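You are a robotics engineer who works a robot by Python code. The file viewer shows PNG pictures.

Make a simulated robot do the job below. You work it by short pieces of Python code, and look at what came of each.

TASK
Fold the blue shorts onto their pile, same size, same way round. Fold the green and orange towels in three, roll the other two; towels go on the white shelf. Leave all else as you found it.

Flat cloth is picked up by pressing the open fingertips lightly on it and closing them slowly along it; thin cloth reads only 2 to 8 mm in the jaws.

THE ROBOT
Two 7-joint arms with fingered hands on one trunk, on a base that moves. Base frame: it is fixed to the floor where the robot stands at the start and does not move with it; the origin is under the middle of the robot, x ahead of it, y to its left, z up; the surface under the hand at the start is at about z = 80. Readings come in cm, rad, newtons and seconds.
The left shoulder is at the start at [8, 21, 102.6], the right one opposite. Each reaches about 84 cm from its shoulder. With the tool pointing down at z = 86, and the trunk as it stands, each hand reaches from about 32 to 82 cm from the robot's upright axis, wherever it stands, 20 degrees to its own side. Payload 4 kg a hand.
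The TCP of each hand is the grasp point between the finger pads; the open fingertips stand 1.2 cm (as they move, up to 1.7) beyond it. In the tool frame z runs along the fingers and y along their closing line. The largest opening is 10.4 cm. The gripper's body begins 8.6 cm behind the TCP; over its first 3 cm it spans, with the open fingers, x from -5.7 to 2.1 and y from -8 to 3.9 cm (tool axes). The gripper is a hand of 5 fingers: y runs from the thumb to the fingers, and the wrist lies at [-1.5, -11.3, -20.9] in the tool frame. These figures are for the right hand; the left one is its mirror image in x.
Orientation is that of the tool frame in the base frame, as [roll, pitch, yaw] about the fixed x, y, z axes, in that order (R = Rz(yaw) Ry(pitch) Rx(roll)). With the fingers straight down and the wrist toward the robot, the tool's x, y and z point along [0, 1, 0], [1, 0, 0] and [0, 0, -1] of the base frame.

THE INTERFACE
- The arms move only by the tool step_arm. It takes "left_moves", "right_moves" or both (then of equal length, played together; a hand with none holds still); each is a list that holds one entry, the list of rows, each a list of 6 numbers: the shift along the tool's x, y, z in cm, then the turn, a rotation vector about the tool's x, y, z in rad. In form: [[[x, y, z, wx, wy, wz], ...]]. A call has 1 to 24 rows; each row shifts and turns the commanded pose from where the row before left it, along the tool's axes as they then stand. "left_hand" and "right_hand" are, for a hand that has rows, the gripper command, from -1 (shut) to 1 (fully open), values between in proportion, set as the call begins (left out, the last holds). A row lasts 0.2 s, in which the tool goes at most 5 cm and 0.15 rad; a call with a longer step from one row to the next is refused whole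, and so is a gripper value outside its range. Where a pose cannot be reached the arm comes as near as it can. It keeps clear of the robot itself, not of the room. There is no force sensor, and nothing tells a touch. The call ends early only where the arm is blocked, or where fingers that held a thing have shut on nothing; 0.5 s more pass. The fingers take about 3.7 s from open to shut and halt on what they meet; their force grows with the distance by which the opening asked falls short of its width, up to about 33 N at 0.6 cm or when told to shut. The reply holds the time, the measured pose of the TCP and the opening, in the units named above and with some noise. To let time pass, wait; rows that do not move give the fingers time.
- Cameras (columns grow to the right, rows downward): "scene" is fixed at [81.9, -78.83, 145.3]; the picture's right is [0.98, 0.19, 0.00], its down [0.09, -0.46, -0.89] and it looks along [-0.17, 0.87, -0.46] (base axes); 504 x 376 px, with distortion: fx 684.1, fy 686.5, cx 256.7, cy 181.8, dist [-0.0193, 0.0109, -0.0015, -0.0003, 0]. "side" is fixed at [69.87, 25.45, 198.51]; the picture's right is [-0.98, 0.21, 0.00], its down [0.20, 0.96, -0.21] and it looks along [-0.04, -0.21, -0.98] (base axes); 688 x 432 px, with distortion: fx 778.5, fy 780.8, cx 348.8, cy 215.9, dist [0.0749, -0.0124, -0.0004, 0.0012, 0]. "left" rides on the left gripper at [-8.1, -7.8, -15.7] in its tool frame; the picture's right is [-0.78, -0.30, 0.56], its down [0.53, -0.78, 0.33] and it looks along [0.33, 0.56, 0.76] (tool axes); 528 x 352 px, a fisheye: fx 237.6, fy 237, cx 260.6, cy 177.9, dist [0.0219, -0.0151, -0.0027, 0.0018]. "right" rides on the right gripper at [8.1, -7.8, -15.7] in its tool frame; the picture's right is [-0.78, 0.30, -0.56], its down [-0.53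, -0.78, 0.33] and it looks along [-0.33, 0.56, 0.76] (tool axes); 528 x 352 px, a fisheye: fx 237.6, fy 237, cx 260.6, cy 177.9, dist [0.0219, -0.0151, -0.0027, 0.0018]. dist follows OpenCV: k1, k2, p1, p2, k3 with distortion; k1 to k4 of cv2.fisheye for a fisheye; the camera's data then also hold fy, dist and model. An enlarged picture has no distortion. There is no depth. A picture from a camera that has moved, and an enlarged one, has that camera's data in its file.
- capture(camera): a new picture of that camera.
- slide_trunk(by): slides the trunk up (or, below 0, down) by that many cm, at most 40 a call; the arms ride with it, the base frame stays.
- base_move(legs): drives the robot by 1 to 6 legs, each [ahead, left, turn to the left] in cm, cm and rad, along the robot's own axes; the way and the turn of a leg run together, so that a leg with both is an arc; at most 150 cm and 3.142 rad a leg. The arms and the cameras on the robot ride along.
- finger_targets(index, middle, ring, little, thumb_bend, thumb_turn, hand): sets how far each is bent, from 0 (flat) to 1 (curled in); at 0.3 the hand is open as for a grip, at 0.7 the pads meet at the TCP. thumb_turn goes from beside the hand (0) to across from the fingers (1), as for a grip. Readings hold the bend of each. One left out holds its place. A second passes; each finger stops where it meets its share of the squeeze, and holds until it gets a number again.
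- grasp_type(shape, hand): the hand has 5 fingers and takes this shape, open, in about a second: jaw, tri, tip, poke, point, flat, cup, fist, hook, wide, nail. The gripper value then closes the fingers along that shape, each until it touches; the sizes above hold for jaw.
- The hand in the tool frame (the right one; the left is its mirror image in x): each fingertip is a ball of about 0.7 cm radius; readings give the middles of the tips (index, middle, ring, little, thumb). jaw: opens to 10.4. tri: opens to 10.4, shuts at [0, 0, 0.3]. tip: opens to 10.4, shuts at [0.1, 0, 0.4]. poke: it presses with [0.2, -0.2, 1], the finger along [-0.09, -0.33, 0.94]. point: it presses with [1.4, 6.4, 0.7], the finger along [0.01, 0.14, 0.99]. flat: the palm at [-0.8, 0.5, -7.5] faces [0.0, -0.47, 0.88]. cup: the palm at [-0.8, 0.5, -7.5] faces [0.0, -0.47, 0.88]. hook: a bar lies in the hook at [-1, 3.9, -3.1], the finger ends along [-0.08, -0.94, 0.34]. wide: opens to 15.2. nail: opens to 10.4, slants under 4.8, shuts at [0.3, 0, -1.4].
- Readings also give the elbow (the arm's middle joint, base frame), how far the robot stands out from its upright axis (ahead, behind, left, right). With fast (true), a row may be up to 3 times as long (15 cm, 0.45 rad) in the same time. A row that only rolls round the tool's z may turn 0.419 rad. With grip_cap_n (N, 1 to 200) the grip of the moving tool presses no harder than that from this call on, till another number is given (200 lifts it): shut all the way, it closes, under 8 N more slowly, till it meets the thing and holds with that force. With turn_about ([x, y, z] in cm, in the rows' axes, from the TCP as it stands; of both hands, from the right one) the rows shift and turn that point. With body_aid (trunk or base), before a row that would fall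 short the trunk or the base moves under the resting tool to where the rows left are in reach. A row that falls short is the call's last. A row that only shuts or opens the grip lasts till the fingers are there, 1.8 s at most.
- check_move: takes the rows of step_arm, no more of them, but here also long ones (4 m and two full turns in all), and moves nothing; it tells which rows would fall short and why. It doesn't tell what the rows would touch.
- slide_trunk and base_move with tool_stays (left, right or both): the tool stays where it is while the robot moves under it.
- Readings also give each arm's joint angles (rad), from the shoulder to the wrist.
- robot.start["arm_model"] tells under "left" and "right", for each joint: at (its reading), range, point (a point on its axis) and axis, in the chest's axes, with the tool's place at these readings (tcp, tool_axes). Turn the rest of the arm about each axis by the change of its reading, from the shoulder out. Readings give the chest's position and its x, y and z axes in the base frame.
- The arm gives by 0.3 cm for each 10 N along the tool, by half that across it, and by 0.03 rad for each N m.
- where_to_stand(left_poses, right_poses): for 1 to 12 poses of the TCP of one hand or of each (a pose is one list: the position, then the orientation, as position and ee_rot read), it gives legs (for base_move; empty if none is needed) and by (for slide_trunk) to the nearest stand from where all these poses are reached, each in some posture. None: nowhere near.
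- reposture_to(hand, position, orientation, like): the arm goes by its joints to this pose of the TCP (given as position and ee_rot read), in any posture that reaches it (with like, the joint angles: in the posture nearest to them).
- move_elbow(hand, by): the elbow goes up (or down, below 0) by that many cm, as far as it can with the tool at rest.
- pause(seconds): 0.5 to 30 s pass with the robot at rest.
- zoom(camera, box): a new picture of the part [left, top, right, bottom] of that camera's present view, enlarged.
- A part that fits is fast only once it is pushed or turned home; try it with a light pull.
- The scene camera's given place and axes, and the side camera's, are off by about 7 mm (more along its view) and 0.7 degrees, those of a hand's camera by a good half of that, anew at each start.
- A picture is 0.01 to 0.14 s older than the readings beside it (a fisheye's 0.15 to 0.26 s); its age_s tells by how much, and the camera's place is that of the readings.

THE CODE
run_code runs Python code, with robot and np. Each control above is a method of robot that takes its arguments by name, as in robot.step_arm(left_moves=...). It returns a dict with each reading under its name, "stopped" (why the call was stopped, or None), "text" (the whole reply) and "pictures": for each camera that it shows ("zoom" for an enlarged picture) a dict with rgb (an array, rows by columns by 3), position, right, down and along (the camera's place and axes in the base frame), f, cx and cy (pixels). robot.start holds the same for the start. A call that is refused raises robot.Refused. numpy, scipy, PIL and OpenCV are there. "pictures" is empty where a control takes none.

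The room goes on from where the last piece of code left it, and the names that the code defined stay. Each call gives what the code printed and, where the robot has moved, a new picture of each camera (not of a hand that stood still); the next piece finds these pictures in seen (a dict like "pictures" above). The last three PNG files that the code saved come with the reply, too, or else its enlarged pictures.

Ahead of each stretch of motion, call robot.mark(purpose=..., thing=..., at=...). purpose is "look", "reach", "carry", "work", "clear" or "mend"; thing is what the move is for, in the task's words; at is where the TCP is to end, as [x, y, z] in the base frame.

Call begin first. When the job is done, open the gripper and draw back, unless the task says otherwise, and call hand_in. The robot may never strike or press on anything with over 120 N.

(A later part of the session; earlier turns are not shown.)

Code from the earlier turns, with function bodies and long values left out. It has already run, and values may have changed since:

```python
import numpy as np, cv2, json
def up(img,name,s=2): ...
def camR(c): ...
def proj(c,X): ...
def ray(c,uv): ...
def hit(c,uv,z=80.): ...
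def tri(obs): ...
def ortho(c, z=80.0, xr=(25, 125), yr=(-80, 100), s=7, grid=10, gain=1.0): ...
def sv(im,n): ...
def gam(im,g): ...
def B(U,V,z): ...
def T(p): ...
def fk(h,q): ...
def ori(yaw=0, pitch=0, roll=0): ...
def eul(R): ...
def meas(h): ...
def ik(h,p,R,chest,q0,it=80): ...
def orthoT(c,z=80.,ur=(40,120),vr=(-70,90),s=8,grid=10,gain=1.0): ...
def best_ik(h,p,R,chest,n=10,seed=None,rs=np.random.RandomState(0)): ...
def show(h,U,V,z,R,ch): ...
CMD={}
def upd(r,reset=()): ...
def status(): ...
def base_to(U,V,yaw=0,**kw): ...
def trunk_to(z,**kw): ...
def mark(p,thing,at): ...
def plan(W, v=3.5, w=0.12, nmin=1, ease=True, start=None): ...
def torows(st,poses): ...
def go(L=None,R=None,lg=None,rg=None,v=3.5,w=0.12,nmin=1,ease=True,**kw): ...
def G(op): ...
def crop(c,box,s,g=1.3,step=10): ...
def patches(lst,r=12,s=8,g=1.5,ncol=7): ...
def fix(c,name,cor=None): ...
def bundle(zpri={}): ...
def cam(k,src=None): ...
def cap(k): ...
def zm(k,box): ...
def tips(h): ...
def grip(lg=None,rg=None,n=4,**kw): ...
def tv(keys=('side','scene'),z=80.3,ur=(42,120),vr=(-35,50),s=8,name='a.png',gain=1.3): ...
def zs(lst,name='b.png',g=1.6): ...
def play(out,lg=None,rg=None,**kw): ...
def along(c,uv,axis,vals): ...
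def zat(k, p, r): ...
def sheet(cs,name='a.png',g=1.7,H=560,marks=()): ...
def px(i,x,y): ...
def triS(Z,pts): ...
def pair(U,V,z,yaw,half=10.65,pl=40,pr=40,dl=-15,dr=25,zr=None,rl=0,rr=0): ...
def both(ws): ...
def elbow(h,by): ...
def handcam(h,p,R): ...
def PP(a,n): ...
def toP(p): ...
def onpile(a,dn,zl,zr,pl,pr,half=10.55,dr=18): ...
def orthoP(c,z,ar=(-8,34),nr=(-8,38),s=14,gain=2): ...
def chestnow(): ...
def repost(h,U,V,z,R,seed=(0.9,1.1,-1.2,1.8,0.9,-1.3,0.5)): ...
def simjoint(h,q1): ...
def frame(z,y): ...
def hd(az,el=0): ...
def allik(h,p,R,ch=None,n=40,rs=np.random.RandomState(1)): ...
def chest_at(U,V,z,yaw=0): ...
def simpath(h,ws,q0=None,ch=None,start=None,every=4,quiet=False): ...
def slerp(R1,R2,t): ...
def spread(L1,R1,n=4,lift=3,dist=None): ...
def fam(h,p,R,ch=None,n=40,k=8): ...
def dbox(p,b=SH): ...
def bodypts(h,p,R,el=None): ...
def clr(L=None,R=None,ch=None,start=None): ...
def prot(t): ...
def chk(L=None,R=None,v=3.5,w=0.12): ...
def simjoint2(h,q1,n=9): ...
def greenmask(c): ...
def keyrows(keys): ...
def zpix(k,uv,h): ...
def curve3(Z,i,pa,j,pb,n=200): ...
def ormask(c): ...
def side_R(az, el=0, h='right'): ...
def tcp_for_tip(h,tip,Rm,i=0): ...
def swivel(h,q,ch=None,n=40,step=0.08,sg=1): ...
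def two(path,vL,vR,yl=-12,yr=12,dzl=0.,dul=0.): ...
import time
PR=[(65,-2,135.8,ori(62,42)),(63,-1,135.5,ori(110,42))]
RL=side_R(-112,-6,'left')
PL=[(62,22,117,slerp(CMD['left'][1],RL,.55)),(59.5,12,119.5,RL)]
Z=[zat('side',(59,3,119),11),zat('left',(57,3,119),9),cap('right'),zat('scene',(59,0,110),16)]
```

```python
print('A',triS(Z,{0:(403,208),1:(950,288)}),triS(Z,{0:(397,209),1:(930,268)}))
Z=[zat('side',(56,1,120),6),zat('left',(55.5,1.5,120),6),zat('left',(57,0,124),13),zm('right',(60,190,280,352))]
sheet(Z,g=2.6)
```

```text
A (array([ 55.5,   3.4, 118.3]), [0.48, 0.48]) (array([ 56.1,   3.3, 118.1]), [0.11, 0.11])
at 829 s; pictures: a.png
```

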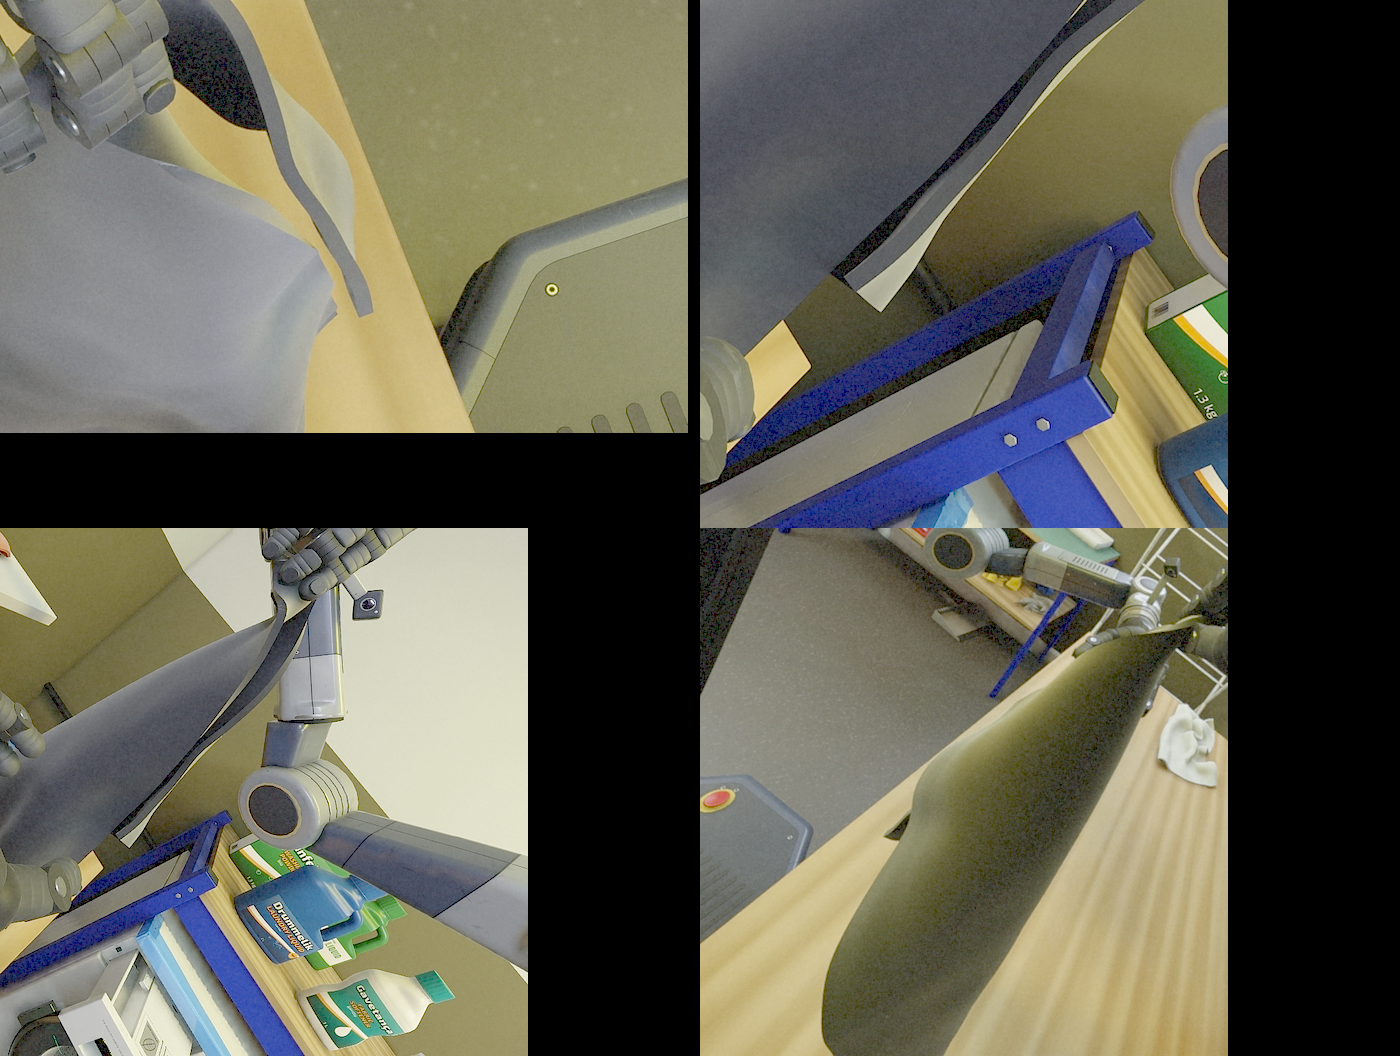

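```python
print(tips('left'))
p1=tcp_for_tip('left',(58.6,3.4,120.2),RL); p2=tcp_for_tip('left',(57.6,2.0,120.2),RL); p3=tcp_for_tip('left',(55.6,1.6,120.2),RL)
print(np.round([p1,p2,p3],1))
PL=[(*p1,RL),(*p2,RL),(*p3,RL)]
if chk(L=PL):
    mark('reach','dark grey towel',p3)
    go(L=PL,v=1.2)
time.sleep(2.5)
status(); print(tips('left'))
Z=[zat('side',(56,1,120),7),zat('left',(55.5,1.5,120),6),zat('scene',(57,0,116),9),zm('right',(60,190,280,352))]
sheet(Z,g=2.6)
```

```text
[[ 62.4   10.27 120.15]
 [ 62.47  10.48 118.34]
 [ 62.71  10.96 116.75]
 [ 63.45  12.11 115.38]
 [ 56.47  12.82 119.45]]
[[ 55.8   5.  119.6]
 [ 54.8   3.6 119.6]
 [ 52.8   3.2 119.6]]
5 rows; every row is in reach
t=832.2 base U,V=17.2,10.5 yaw -0.3 chest z 140.9
left T [ 52.8    3.11 119.57] cmd-err [-0.   -0.12 -0.01] rot err 0.005 open 4.93 q [-0.6  -0.07  0.4   1.88  1.39 -1.14  0.24] elbow [ 22.  33. 111.]
right T [ 62.92  -1.16 135.56] cmd-err [-0.08 -0.16  0.06] rot err 0.004 open 0.0 q [ 0.55  1.13 -0.61  1.18  2.17 -1.87 -1.05] elbow [ 47. -26. 127.]
[[ 55.6    1.49 120.2 ]
 [ 55.68   1.7  118.39]
 [ 55.92   2.18 116.8 ]
 [ 56.65   3.33 115.43]
 [ 49.67   4.03 119.5 ]]
at 835 s; pictures: scene, left, side, a.png
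```

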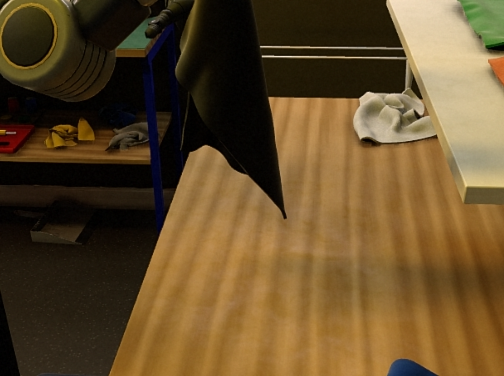

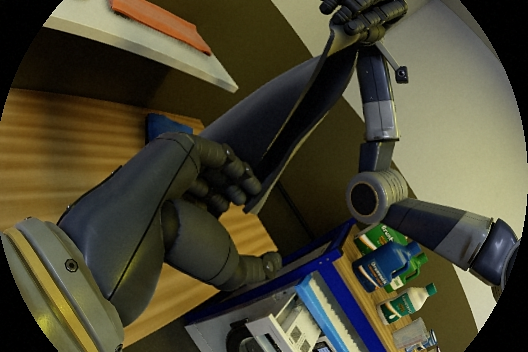

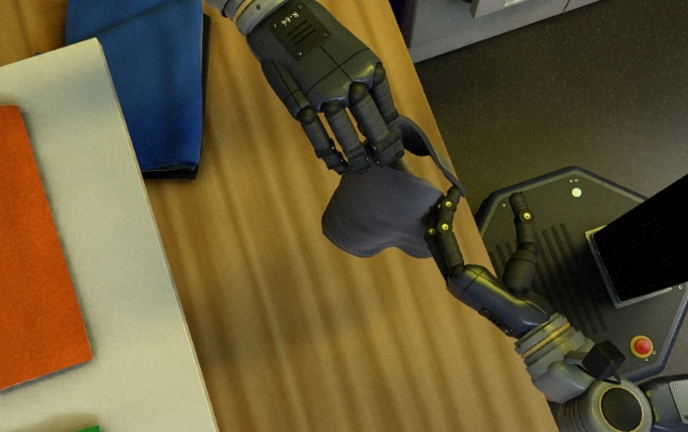

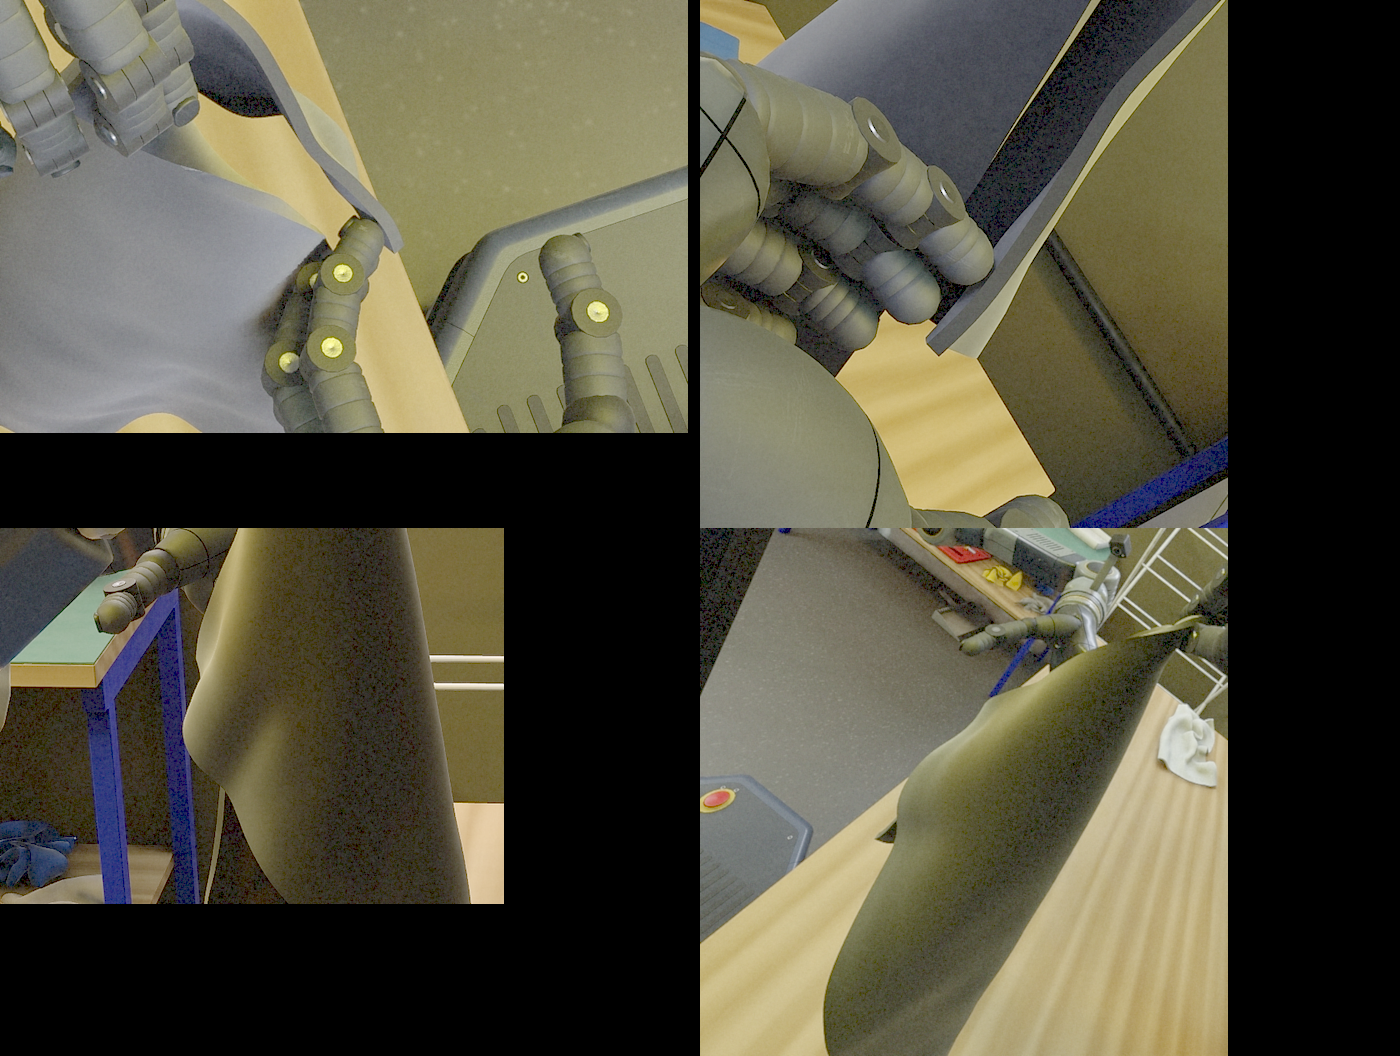

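```python
RL2=side_R(-104,-6,'left')
p=(54.4,0.2,120.5)
mark('reach','dark grey towel',p)
go(L=[(*p,RL2)],lg=G(3.4),v=1.0,nmin=4)
time.sleep(2)
status(); print(tips('left'))
Z=[zat('side',(56,0,120),7),zat('left',(55.5,0,120),6),zat('scene',(57,0,116),9),zm('right',(60,190,280,352))]
sheet(Z,g=2.6)
```

```text
t=836.6 base U,V=17.2,10.5 yaw -0.3 chest z 140.9
left T [ 54.46   0.05 120.49] cmd-err [ 0.06 -0.15 -0.01] rot err 0.003 open 3.14 q [-0.66 -0.08  0.31  1.92  1.24 -0.88  0.38] elbow [ 22.  33. 111.]
right T [ 62.95  -1.18 135.55] cmd-err [-0.05 -0.18  0.05] rot err 0.002 open 0.0 q [ 0.55  1.13 -0.61  1.18  2.17 -1.87 -1.05] elbow [ 47. -26. 127.]
[[ 56.67  -0.93 121.08]
 [ 56.71  -0.82 119.33]
 [ 56.9   -0.28 117.77]
 [ 57.46   1.02 116.37]
 [ 52.01   0.41 120.42]]
at 838 s; pictures: scene, left, side, a.png
```

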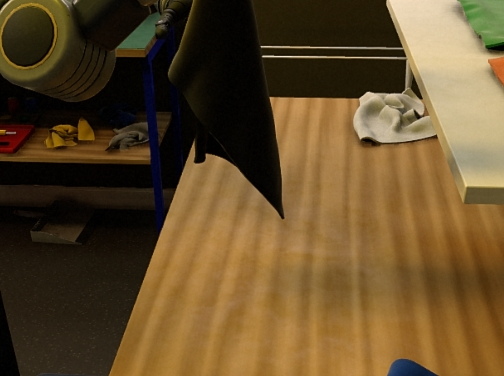

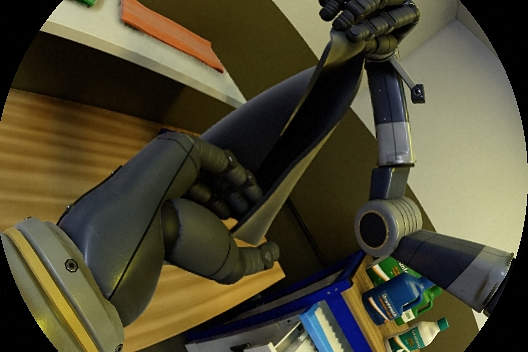

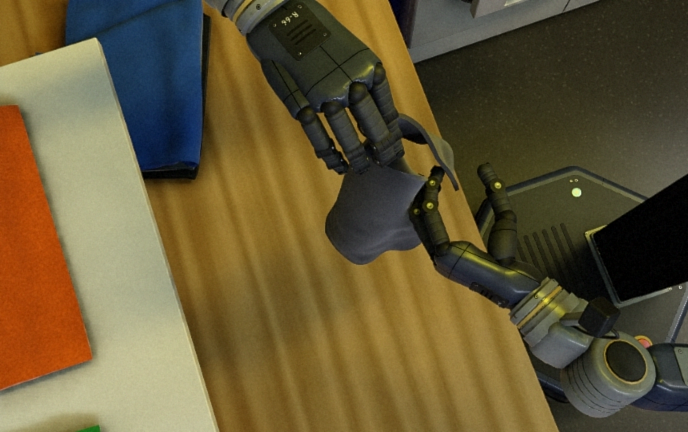

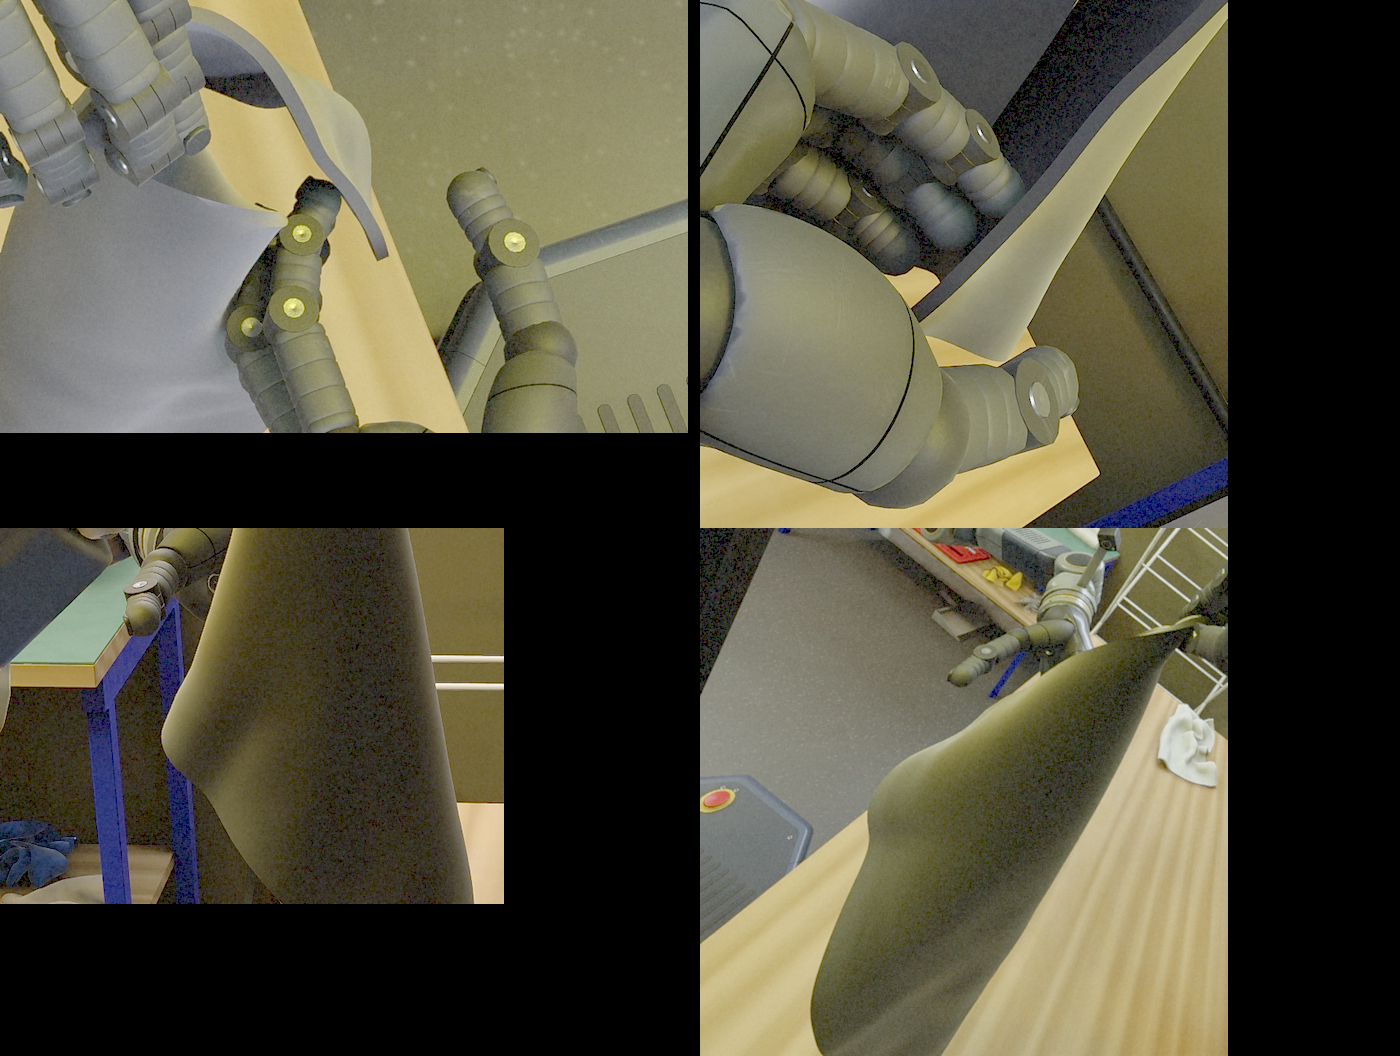

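```python
p=(55.5,-1.8,120.1)
mark('reach','dark grey towel',p)
go(L=[(*p,RL2)],v=1.0,nmin=3)
time.sleep(1.5)
Z=[zat('side',(56,-1,120),7),zat('left',(55.5,-1,120),6)]
print(tips('left'))
sheet(Z,g=2.6)
```

```text
[[ 57.77  -2.91 120.64]
 [ 57.81  -2.8  118.9 ]
 [ 58.01  -2.26 117.34]
 [ 58.57  -0.96 115.93]
 [ 53.12  -1.58 119.98]]
at 842 s; pictures: scene, left, side, a.png
```

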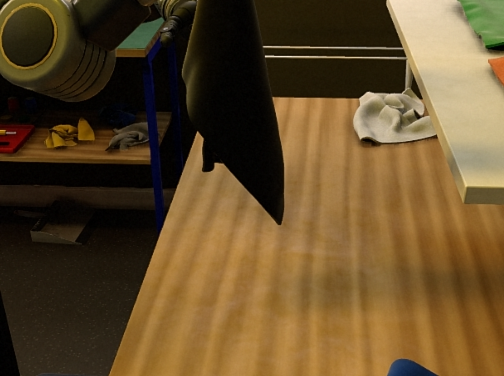

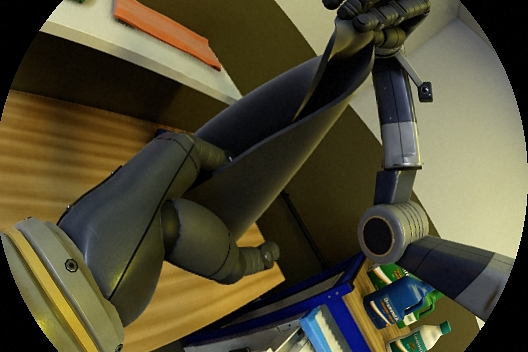

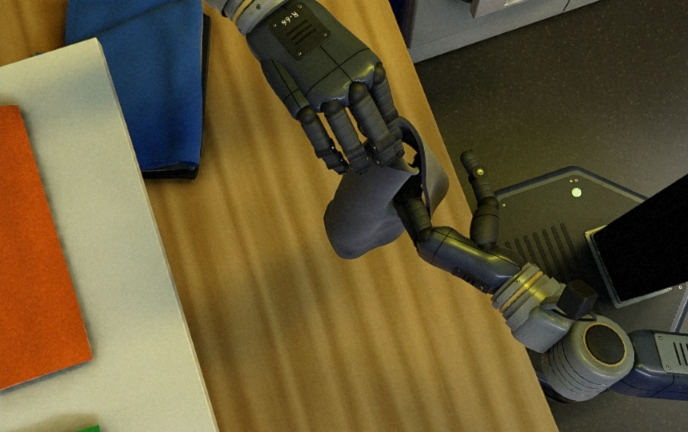

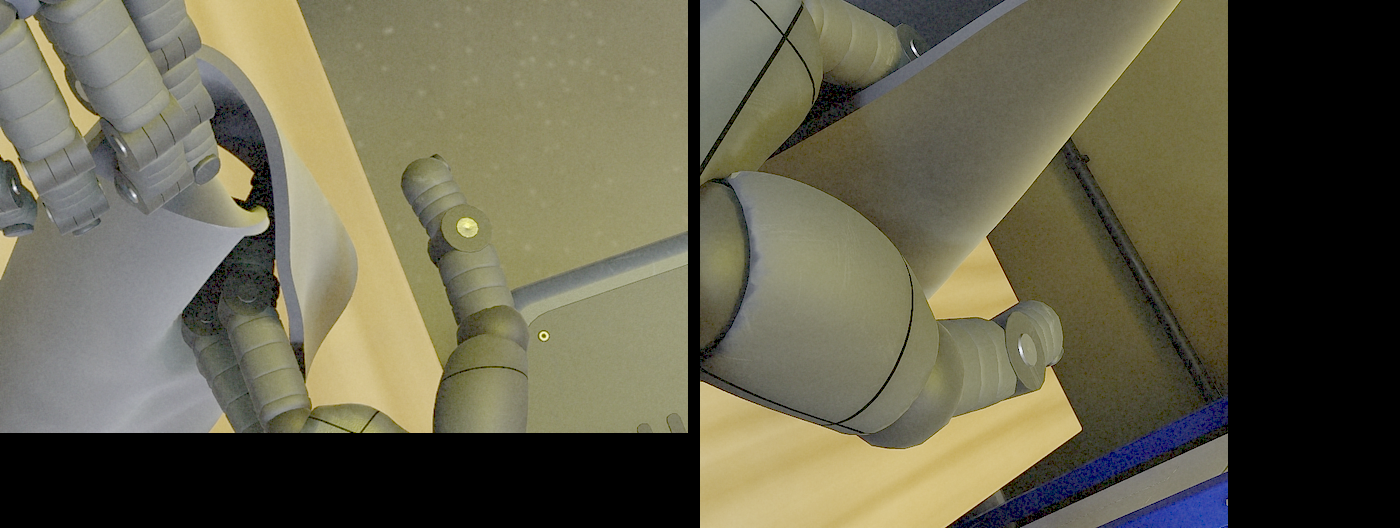

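```python
grip(lg=-1,n=4,grip_cap_n=20)
time.sleep(1)
status()
Z=[zat('side',(56,-1,120),7),zat('left',(55.5,-1,120),6),zat('scene',(57,0,116),9),zat('left',(57,-1,125),12)]
sheet(Z,g=2.6)
```

```text
t=846.1 base U,V=17.2,10.5 yaw -0.3 chest z 140.9
left T [ 55.51  -1.94 120.08] cmd-err [ 0.01 -0.14 -0.02] rot err 0.004 open 0.0 q [-0.68 -0.02  0.28  1.86  1.2  -0.84  0.38] elbow [ 23.  32. 111.]
right T [ 62.94  -1.18 135.55] cmd-err [-0.06 -0.18  0.05] rot err 0.004 open 0.0 q [ 0.55  1.13 -0.61  1.18  2.17 -1.87 -1.05] elbow [ 47. -26. 127.]
at 846 s; pictures: scene, left, side, a.png
```

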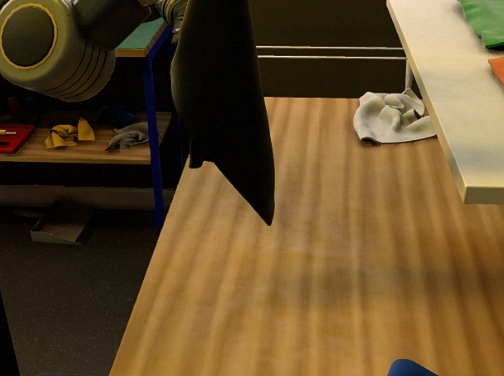

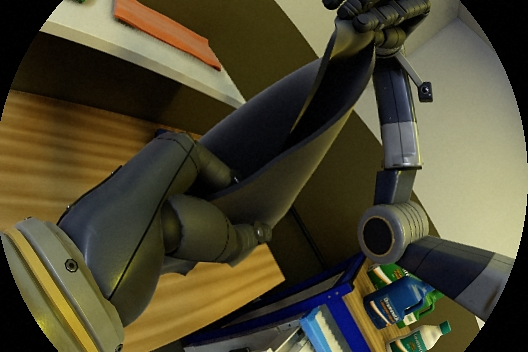

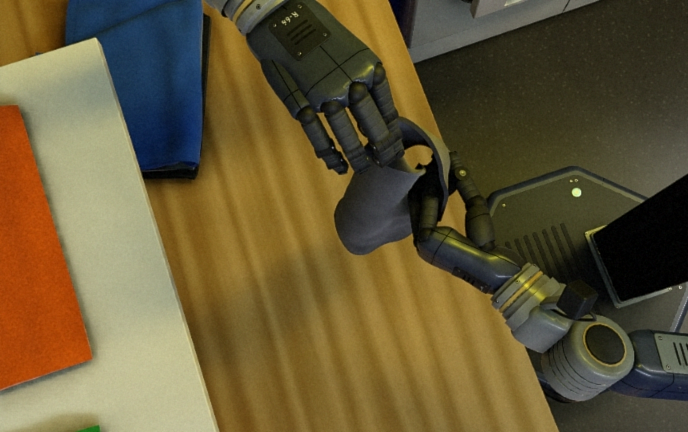

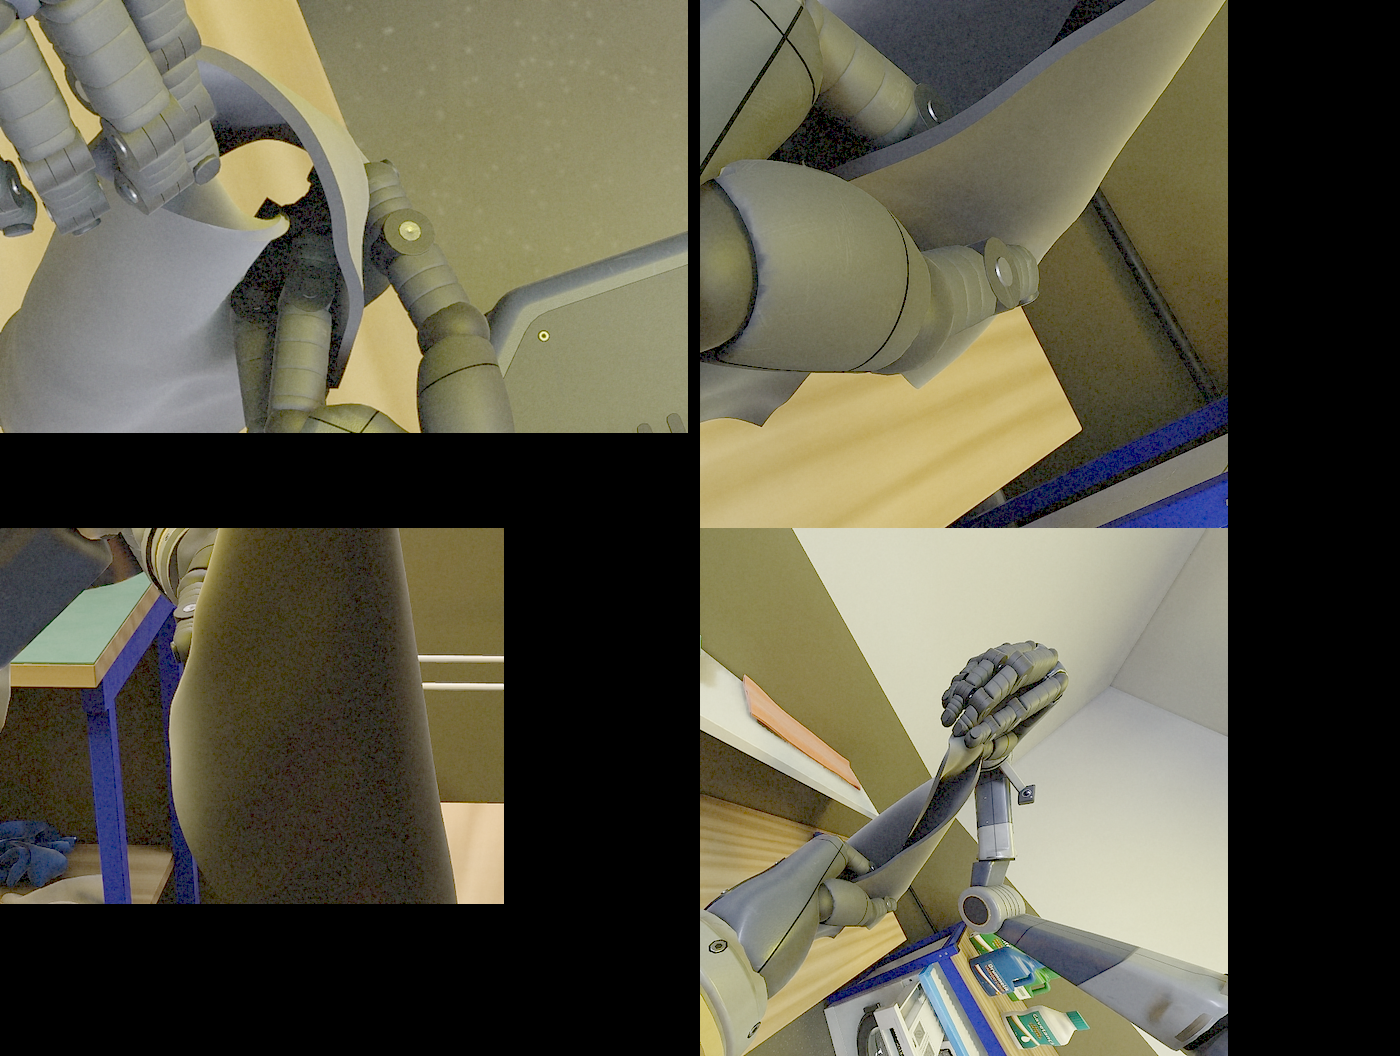

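```python
Ls,Rs=spread((62,15,129,ori(-14,42)),(62,-2.4,129,ori(14,42)),lift=0)
print(np.round([np.linalg.norm(np.array(a[:3])-b[:3]) for a,b in zip(Ls,Rs)],1))
simpath('left',Ls,every=4); simpath('right',Rs,every=4)
if chk(L=Ls,R=Rs) and clr(L=Ls,R=Rs)>2:
    mark('carry','dark grey towel',(62,15,129))
    go(L=Ls,R=Rs,v=3,w=0.11)
time.sleep(2.5)
status()
Z=[zat('side',(62,6,120),18),zat('scene',(62,6,108),20),cap('left'),cap('right')]
sheet(Z,g=2.4)
```

```text
[16.5 16.2 16.6 17.4]
  [ 56.  -1. 120.] [-0.66 -0.03  0.3   1.89  1.16 -0.86  0.39] e0.0 elbow [ 23.  32. 111.]
  [ 57.   5. 122.] [-0.63 -0.04  0.34  2.15  0.74 -1.    0.43] e0.0 elbow [ 23.  32. 111.]
  [ 59.  10. 124.] [-0.64  0.03  0.33  2.34  0.31 -1.15  0.36] e0.0 elbow [ 24.  31. 111.]
  [ 61.  14. 128.] [-0.71  0.12  0.25  2.4  -0.16 -1.2   0.2 ] e0.0 elbow [ 27.  29. 111.]
  [ 62.  15. 129.] [-0.74  0.15  0.21  2.4  -0.31 -1.18  0.15] e0.0 elbow [ 27.  29. 111.]
  [ 63.  -1. 135.] [ 0.57  1.11 -0.61  1.21  2.15 -1.83 -1.03] e0.0 elbow [ 47. -26. 126.]
  [ 63.  -3. 135.] [ 0.79  0.92 -0.61  1.61  1.93 -1.53 -0.8 ] e0.0 elbow [ 41. -28. 121.]
  [ 63.  -3. 133.] [ 0.97  0.69 -0.68  2.02  1.52 -1.29 -0.49] e0.0 elbow [ 34. -27. 117.]
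  [ 62.  -3. 131.] [ 1.    0.38 -0.85  2.37  0.79 -1.2  -0.14] e0.0 elbow [ 30. -20. 113.]
  [ 62.  -2. 129.] [ 0.85  0.14 -1.01  2.48  0.13 -1.17  0.05] e0.0 elbow [ 26. -15. 111.]
16 rows; every row is in reach
left shelf clr [25.8 25.4 25.3 25.4 26.  27.  28.2 29.4] min 25.3 | table clr min 33.4
right shelf clr [27.4 29.2 30.2 30.5 30.1 29.9 29.7 29.7] min 27.4 | table clr min 37.1
t=850.3 base U,V=17.2,10.5 yaw -0.3 chest z 140.9
left T [ 62.03  14.86 129.01] cmd-err [ 0.03 -0.14  0.01] rot err 0.007 open 0.0 q [-0.72  0.16  0.18  2.4  -0.33 -1.2   0.15] elbow [ 27.  29. 111.]
right T [ 61.93  -2.4  129.03] cmd-err [-0.07 -0.    0.03] rot err 0.003 open 0.0 q [ 0.85  0.14 -1.    2.48  0.13 -1.18  0.04] elbow [ 26. -14. 111.]
at 852 s; pictures: scene, right, left, side, a.png
```

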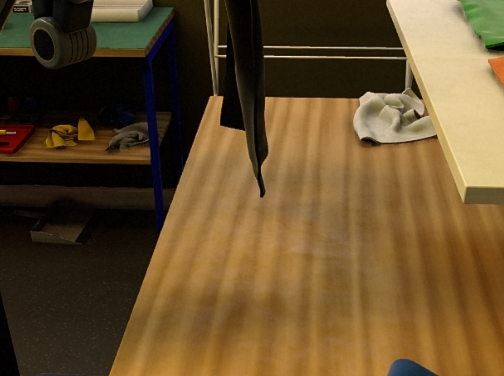

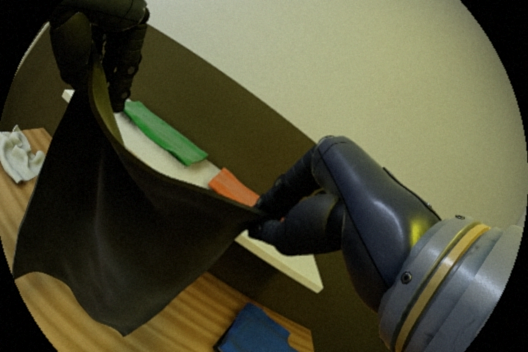

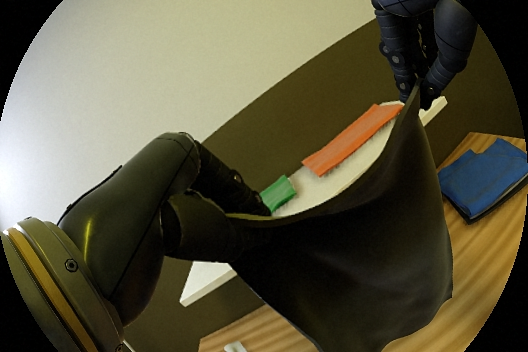

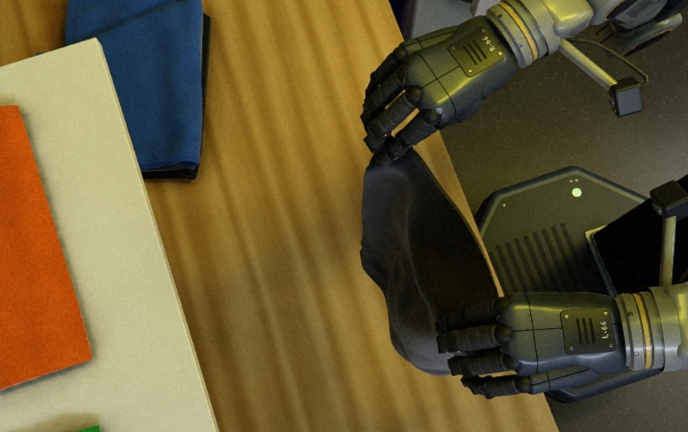

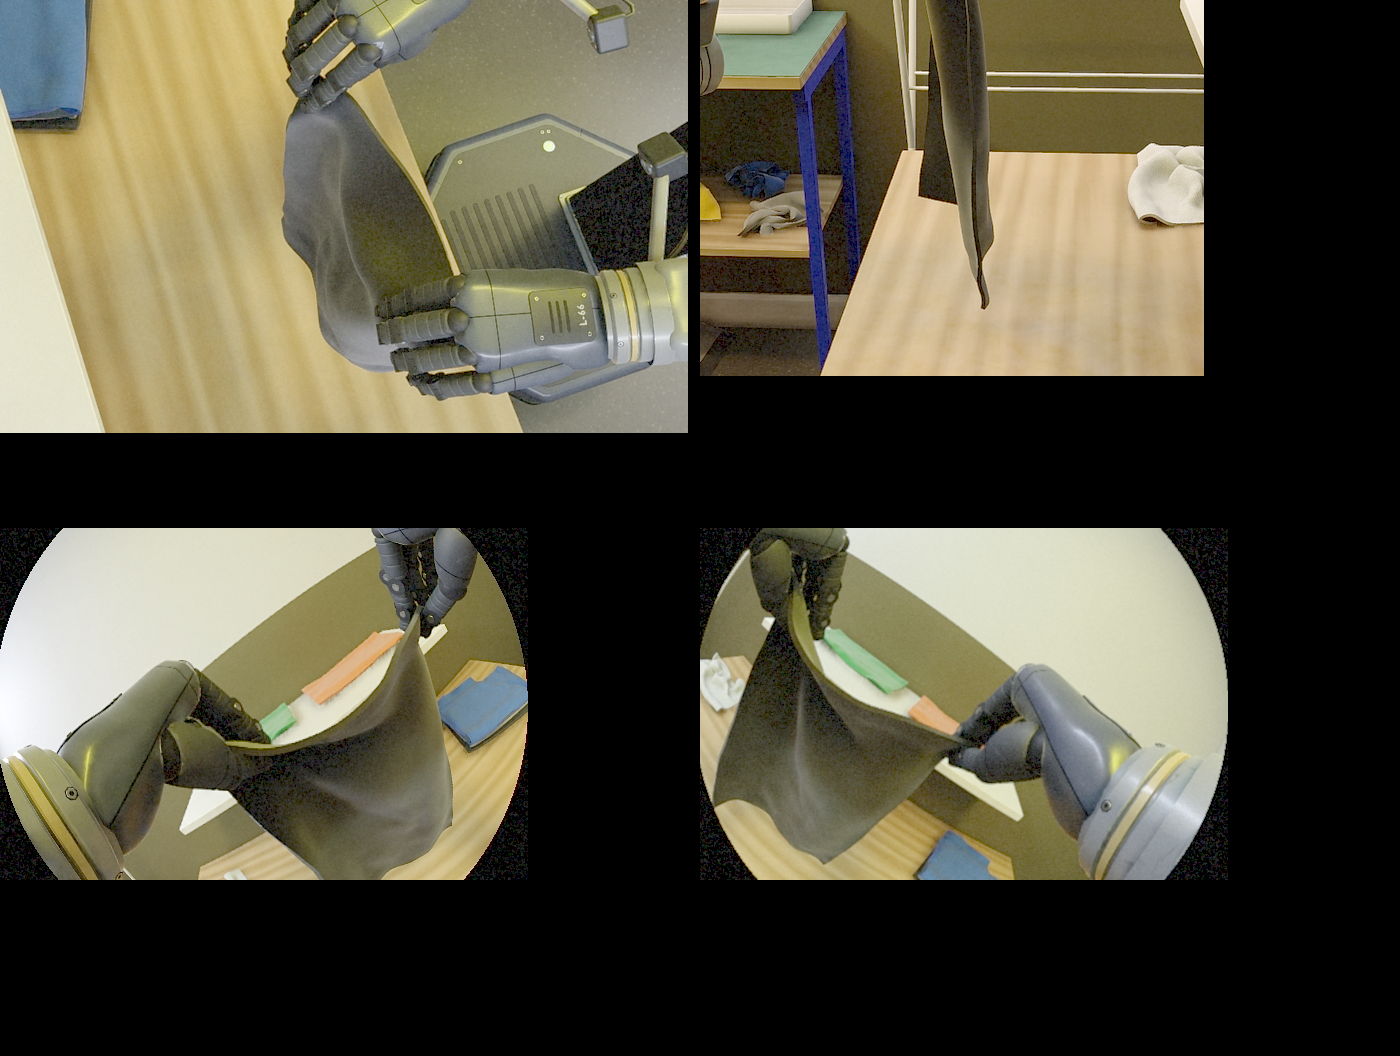

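```python
print('BR',triS(Z,{1:(985,308),2:(452,826),3:(824,863)}))
print('BL',triS(Z,{1:(919,197),3:(714,803)}))
print('top edge\n',curve3(Z,2,[(240,744),(270,747),(300,742),(330,729),(360,708),(385,680),(400,648),(415,620)],3,[(796,590),(793,620),(803,655),(825,680),(865,703),(910,720),(958,738)]))
Z2=[zat('right',(60,15,130),6),zat('left',(62,-2,129),6),zat('left',(60,15,129),6),zat('right',(62,-2,129),6)]
sheet(Z2,g=2.8)
```

```text
BR (array([65.2,  1. , 95.6]), [0.24, 0.53, 0.32])
BL (array([57. , 19.6, 99.2]), [0.35, 0.35])
top edge
 [[ 57.5  14.4 131.5   0. ]
 [ 57.1  13.1 130.4   0. ]
 [ 56.9  11.6 129.6   0. ]
 [ 55.7   9.8 129.7   0. ]
 [ 54.8   8.1 130.    0. ]
 [ 56.4   5.5 129.6   0. ]
 [ 58.1   2.6 129.8   0. ]
 [ 58.5  -0.  130.5   0. ]]
at 852 s; pictures: a.png
```

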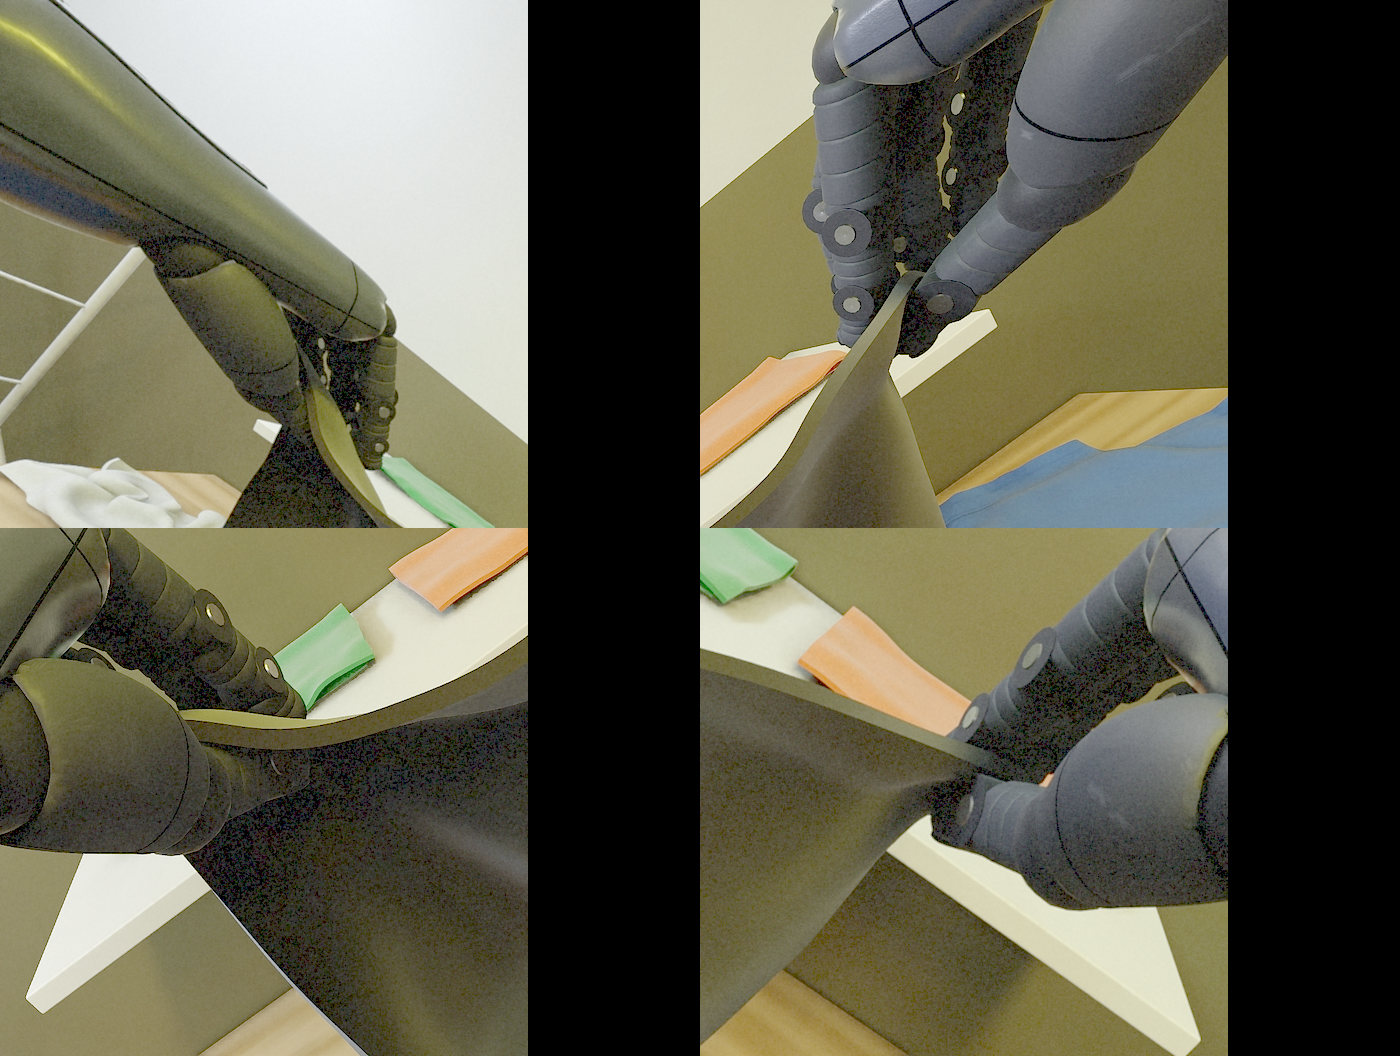

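```python
def laypath(u0=58):
    # (uR,zR,pitch,duL,dzL)
    K=[(u0,116.0,36,0,-3.2),(u0+5,112.0,32,-0.3,-3.2),(u0+12,106.0,30,-0.8,-3.1),(u0+20,98,30,-1.2,-3.0),(u0+26.5,91,36,-0.6,-3.0),(u0+27.5,87.3,45,1.2,-2.8),(u0+25.5,85.6,52,2.6,-2.0)]
    return [(u+du,14.8,z+dz,ori(-14,p)) for u,z,p,du,dz in K],[(u,-2.6,z,ori(14,p)) for u,z,p,du,dz in K]
for cz in (128,124):
    ch=chest_at(17.2,10.5,cz,-0.3); dz=cz-140.9
    Ls,Rs=laypath(58)
    for h,W in (('left',Ls),('right',Rs)):
        st=(CMD[h][0]+[0,0,dz],CMD[h][1])
        print(cz,h); q,mm,me=simpath(h,W,ch=ch,start=st,every=4)
    print(' strokes'); simpath('right',[(84,6,90,ori(8,10)),(84,6,82,ori(8,-10)),(76,6,86,ori(8,28)),(48,6,85,ori(8,28))],q0=q,ch=ch,start=(B(*Rs[-1][:3]),Rs[-1][3]),every=5)
```

```text
128 left
  [ 60.  15. 115.] [-0.75  0.1   0.16  2.44 -0.37 -1.22  0.2 ] e0.0 elbow [26. 30. 98.]
  [ 65.  15. 107.] [-0.67  0.09  0.24  2.18 -0.22 -1.09  0.16] e0.0 elbow [26. 30. 98.]
  [75. 15. 97.] [-0.57  0.2   0.3   1.71 -0.09 -0.73  0.03] e0.0 elbow [28. 28. 98.]
  [84. 15. 88.] [-0.35  0.38  0.17  1.06  0.18 -0.16 -0.25] e0.0 elbow [ 34.  27. 100.]
  [86. 15. 84.] [-0.11  0.49 -0.3   0.57  0.28  0.5  -0.09] e0.0 elbow [ 38.  30. 101.]
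128 right
  [ 60.  -3. 116.] [ 0.84  0.13 -1.    2.54  0.12 -1.27  0.05] e0.0 elbow [ 26. -14.  98.]
  [ 66.  -3. 109.] [ 0.81  0.25 -0.99  2.25  0.17 -1.19  0.1 ] e0.0 elbow [ 29. -17.  99.]
  [ 76.  -3. 100.] [ 0.73  0.35 -0.97  1.78  0.19 -0.8   0.12] e0.0 elbow [ 31. -19.  99.]
  [85. -3. 91.] [ 0.52  0.47 -0.9   1.19  0.15 -0.22  0.22] e0.0 elbow [ 35. -19. 101.]
  [83. -3. 86.] [ 0.37  0.36 -0.68  0.88  0.08  0.38  0.15] e0.0 elbow [ 33. -15.  99.]
 strokes
  [84. -2. 86.] [ 0.34  0.34 -0.65  0.97  0.1   0.25  0.11] e0.0 elbow [ 33. -15.  99.]
  [84.  6. 90.] [-0.27  0.56 -0.03  1.11 -0.15 -0.73  0.21] e0.0 elbow [ 39.  -7. 102.]
  [84.  6. 82.] [-0.28  0.85 -0.02  0.57 -0.09 -0.86  0.19] e0.0 elbow [ 46.  -5. 107.]
  [76.  6. 86.] [-0.37  0.19 -0.02  1.35 -0.52 -0.47  0.58] e0.0 elbow [ 29. -10.  98.]
  [62.  6. 86.] [-0.48 -0.24 -0.13  1.73 -0.88 -0.57  0.97] e0.0 elbow [ 17. -15.  99.]
  [48.  6. 85.] [-0.51 -0.6  -0.38  1.86 -1.43 -0.71  1.48] e0.0 elbow [  9. -21. 104.]
124 left
  [ 60.  15. 113.] [-0.75  0.18  0.16  2.46 -0.36 -1.32  0.15] e0.0 elbow [28. 28. 94.]
  [ 66.  15. 106.] [-0.65  0.23  0.24  2.2  -0.2  -1.24  0.09] e0.0 elbow [29. 28. 94.]
  [75. 15. 97.] [-0.56  0.26  0.29  1.76 -0.08 -0.85 -0.  ] e0.0 elbow [30. 27. 95.]
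  [84. 15. 88.] [-0.4   0.39  0.24  1.18  0.13 -0.28 -0.22] e0.0 elbow [34. 27. 96.]
  [86. 15. 84.] [-0.08  0.43 -0.29  0.8   0.29  0.34 -0.16] e0.0 elbow [36. 31. 96.]
124 right
  [ 60.  -2. 114.] [ 0.78  0.32 -0.97  2.54  0.14 -1.35  0.2 ] e0.0 elbow [ 30. -18.  95.]
  [ 65.  -3. 110.] [ 0.71  0.49 -0.91  2.32  0.24 -1.38  0.28] e0.0 elbow [ 34. -21.  97.]
  [ 75.  -3. 101.] [ 0.69  0.45 -0.95  1.87  0.22 -0.95  0.19] e0.0 elbow [ 34. -20.  96.]
  [85. -3. 91.] [ 0.55  0.51 -0.92  1.31  0.18 -0.36  0.22] e0.0 elbow [ 36. -19.  97.]
  [83. -3. 86.] [ 0.47  0.33 -0.76  1.06  0.05  0.24  0.18] e0.0 elbow [ 32. -16.  95.]
 strokes
  [84. -2. 86.] [ 0.42  0.33 -0.71  1.13  0.07  0.11  0.14] e0.0 elbow [ 32. -16.  95.]
  [84.  6. 90.] [-0.1   0.61 -0.31  1.2  -0.07 -0.86  0.31] e0.0 elbow [ 41. -10.  98.]
  [84.  6. 82.] [-0.18  0.86 -0.29  0.71  0.08 -0.99  0.27] e0.0 elbow [ 46.  -8. 103.]
  [76.  6. 86.] [-0.11  0.21 -0.35  1.47 -0.43 -0.61  0.55] e0.0 elbow [ 30. -11.  94.]
  [62.  6. 86.] [-0.14 -0.25 -0.4   1.85 -0.73 -0.62  0.71] e0.0 elbow [ 16. -13.  95.]
  [48.  6. 85.] [-0.12 -0.75 -0.53  2.   -1.43 -0.48  1.22] e0.0 elbow [  4. -15. 103.]
at 852 s; pictures: none, as the robot has not moved
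```

```python
Ls=[(59.2,14.9,125.0,ori(-14,30))]; Rs=[(59.2,-2.7,128.3,ori(14,30))]
if chk(L=Ls,R=Rs):
    mark('carry','dark grey towel',(59.2,-2.7,116))
    go(L=Ls,R=Rs,v=1.5)
    trunk_to(128.5)
time.sleep(3)
status()
Z=[zat('side',(60,6,105),18),zat('scene',(60,6,98),22),cap('left'),cap('right')]
sheet(Z,g=2.4)
```

```text
4 rows; right hand would fall short: row 3, 4 (row 3: the arm would meet the robot's body; short by 0.4 cm and 0.017 rad; the last pose is in reach with the trunk moved by -5.0 cm; with body_aid the robot looks for a place from which the rows are in reach)
t=850.3 base U,V=17.2,10.5 yaw -0.3 chest z 140.9
left T [ 62.03  14.86 129.01] cmd-err [ 0.03 -0.14  0.01] rot err 0.007 open 0.0 q [-0.72  0.16  0.18  2.4  -0.33 -1.2   0.15] elbow [ 27.  29. 111.]
right T [ 61.93  -2.4  129.03] cmd-err [-0.07 -0.    0.03] rot err 0.003 open 0.0 q [ 0.85  0.14 -1.    2.48  0.13 -1.18  0.04] elbow [ 26. -14. 111.]
at 852 s; pictures: scene, side, a.png
```

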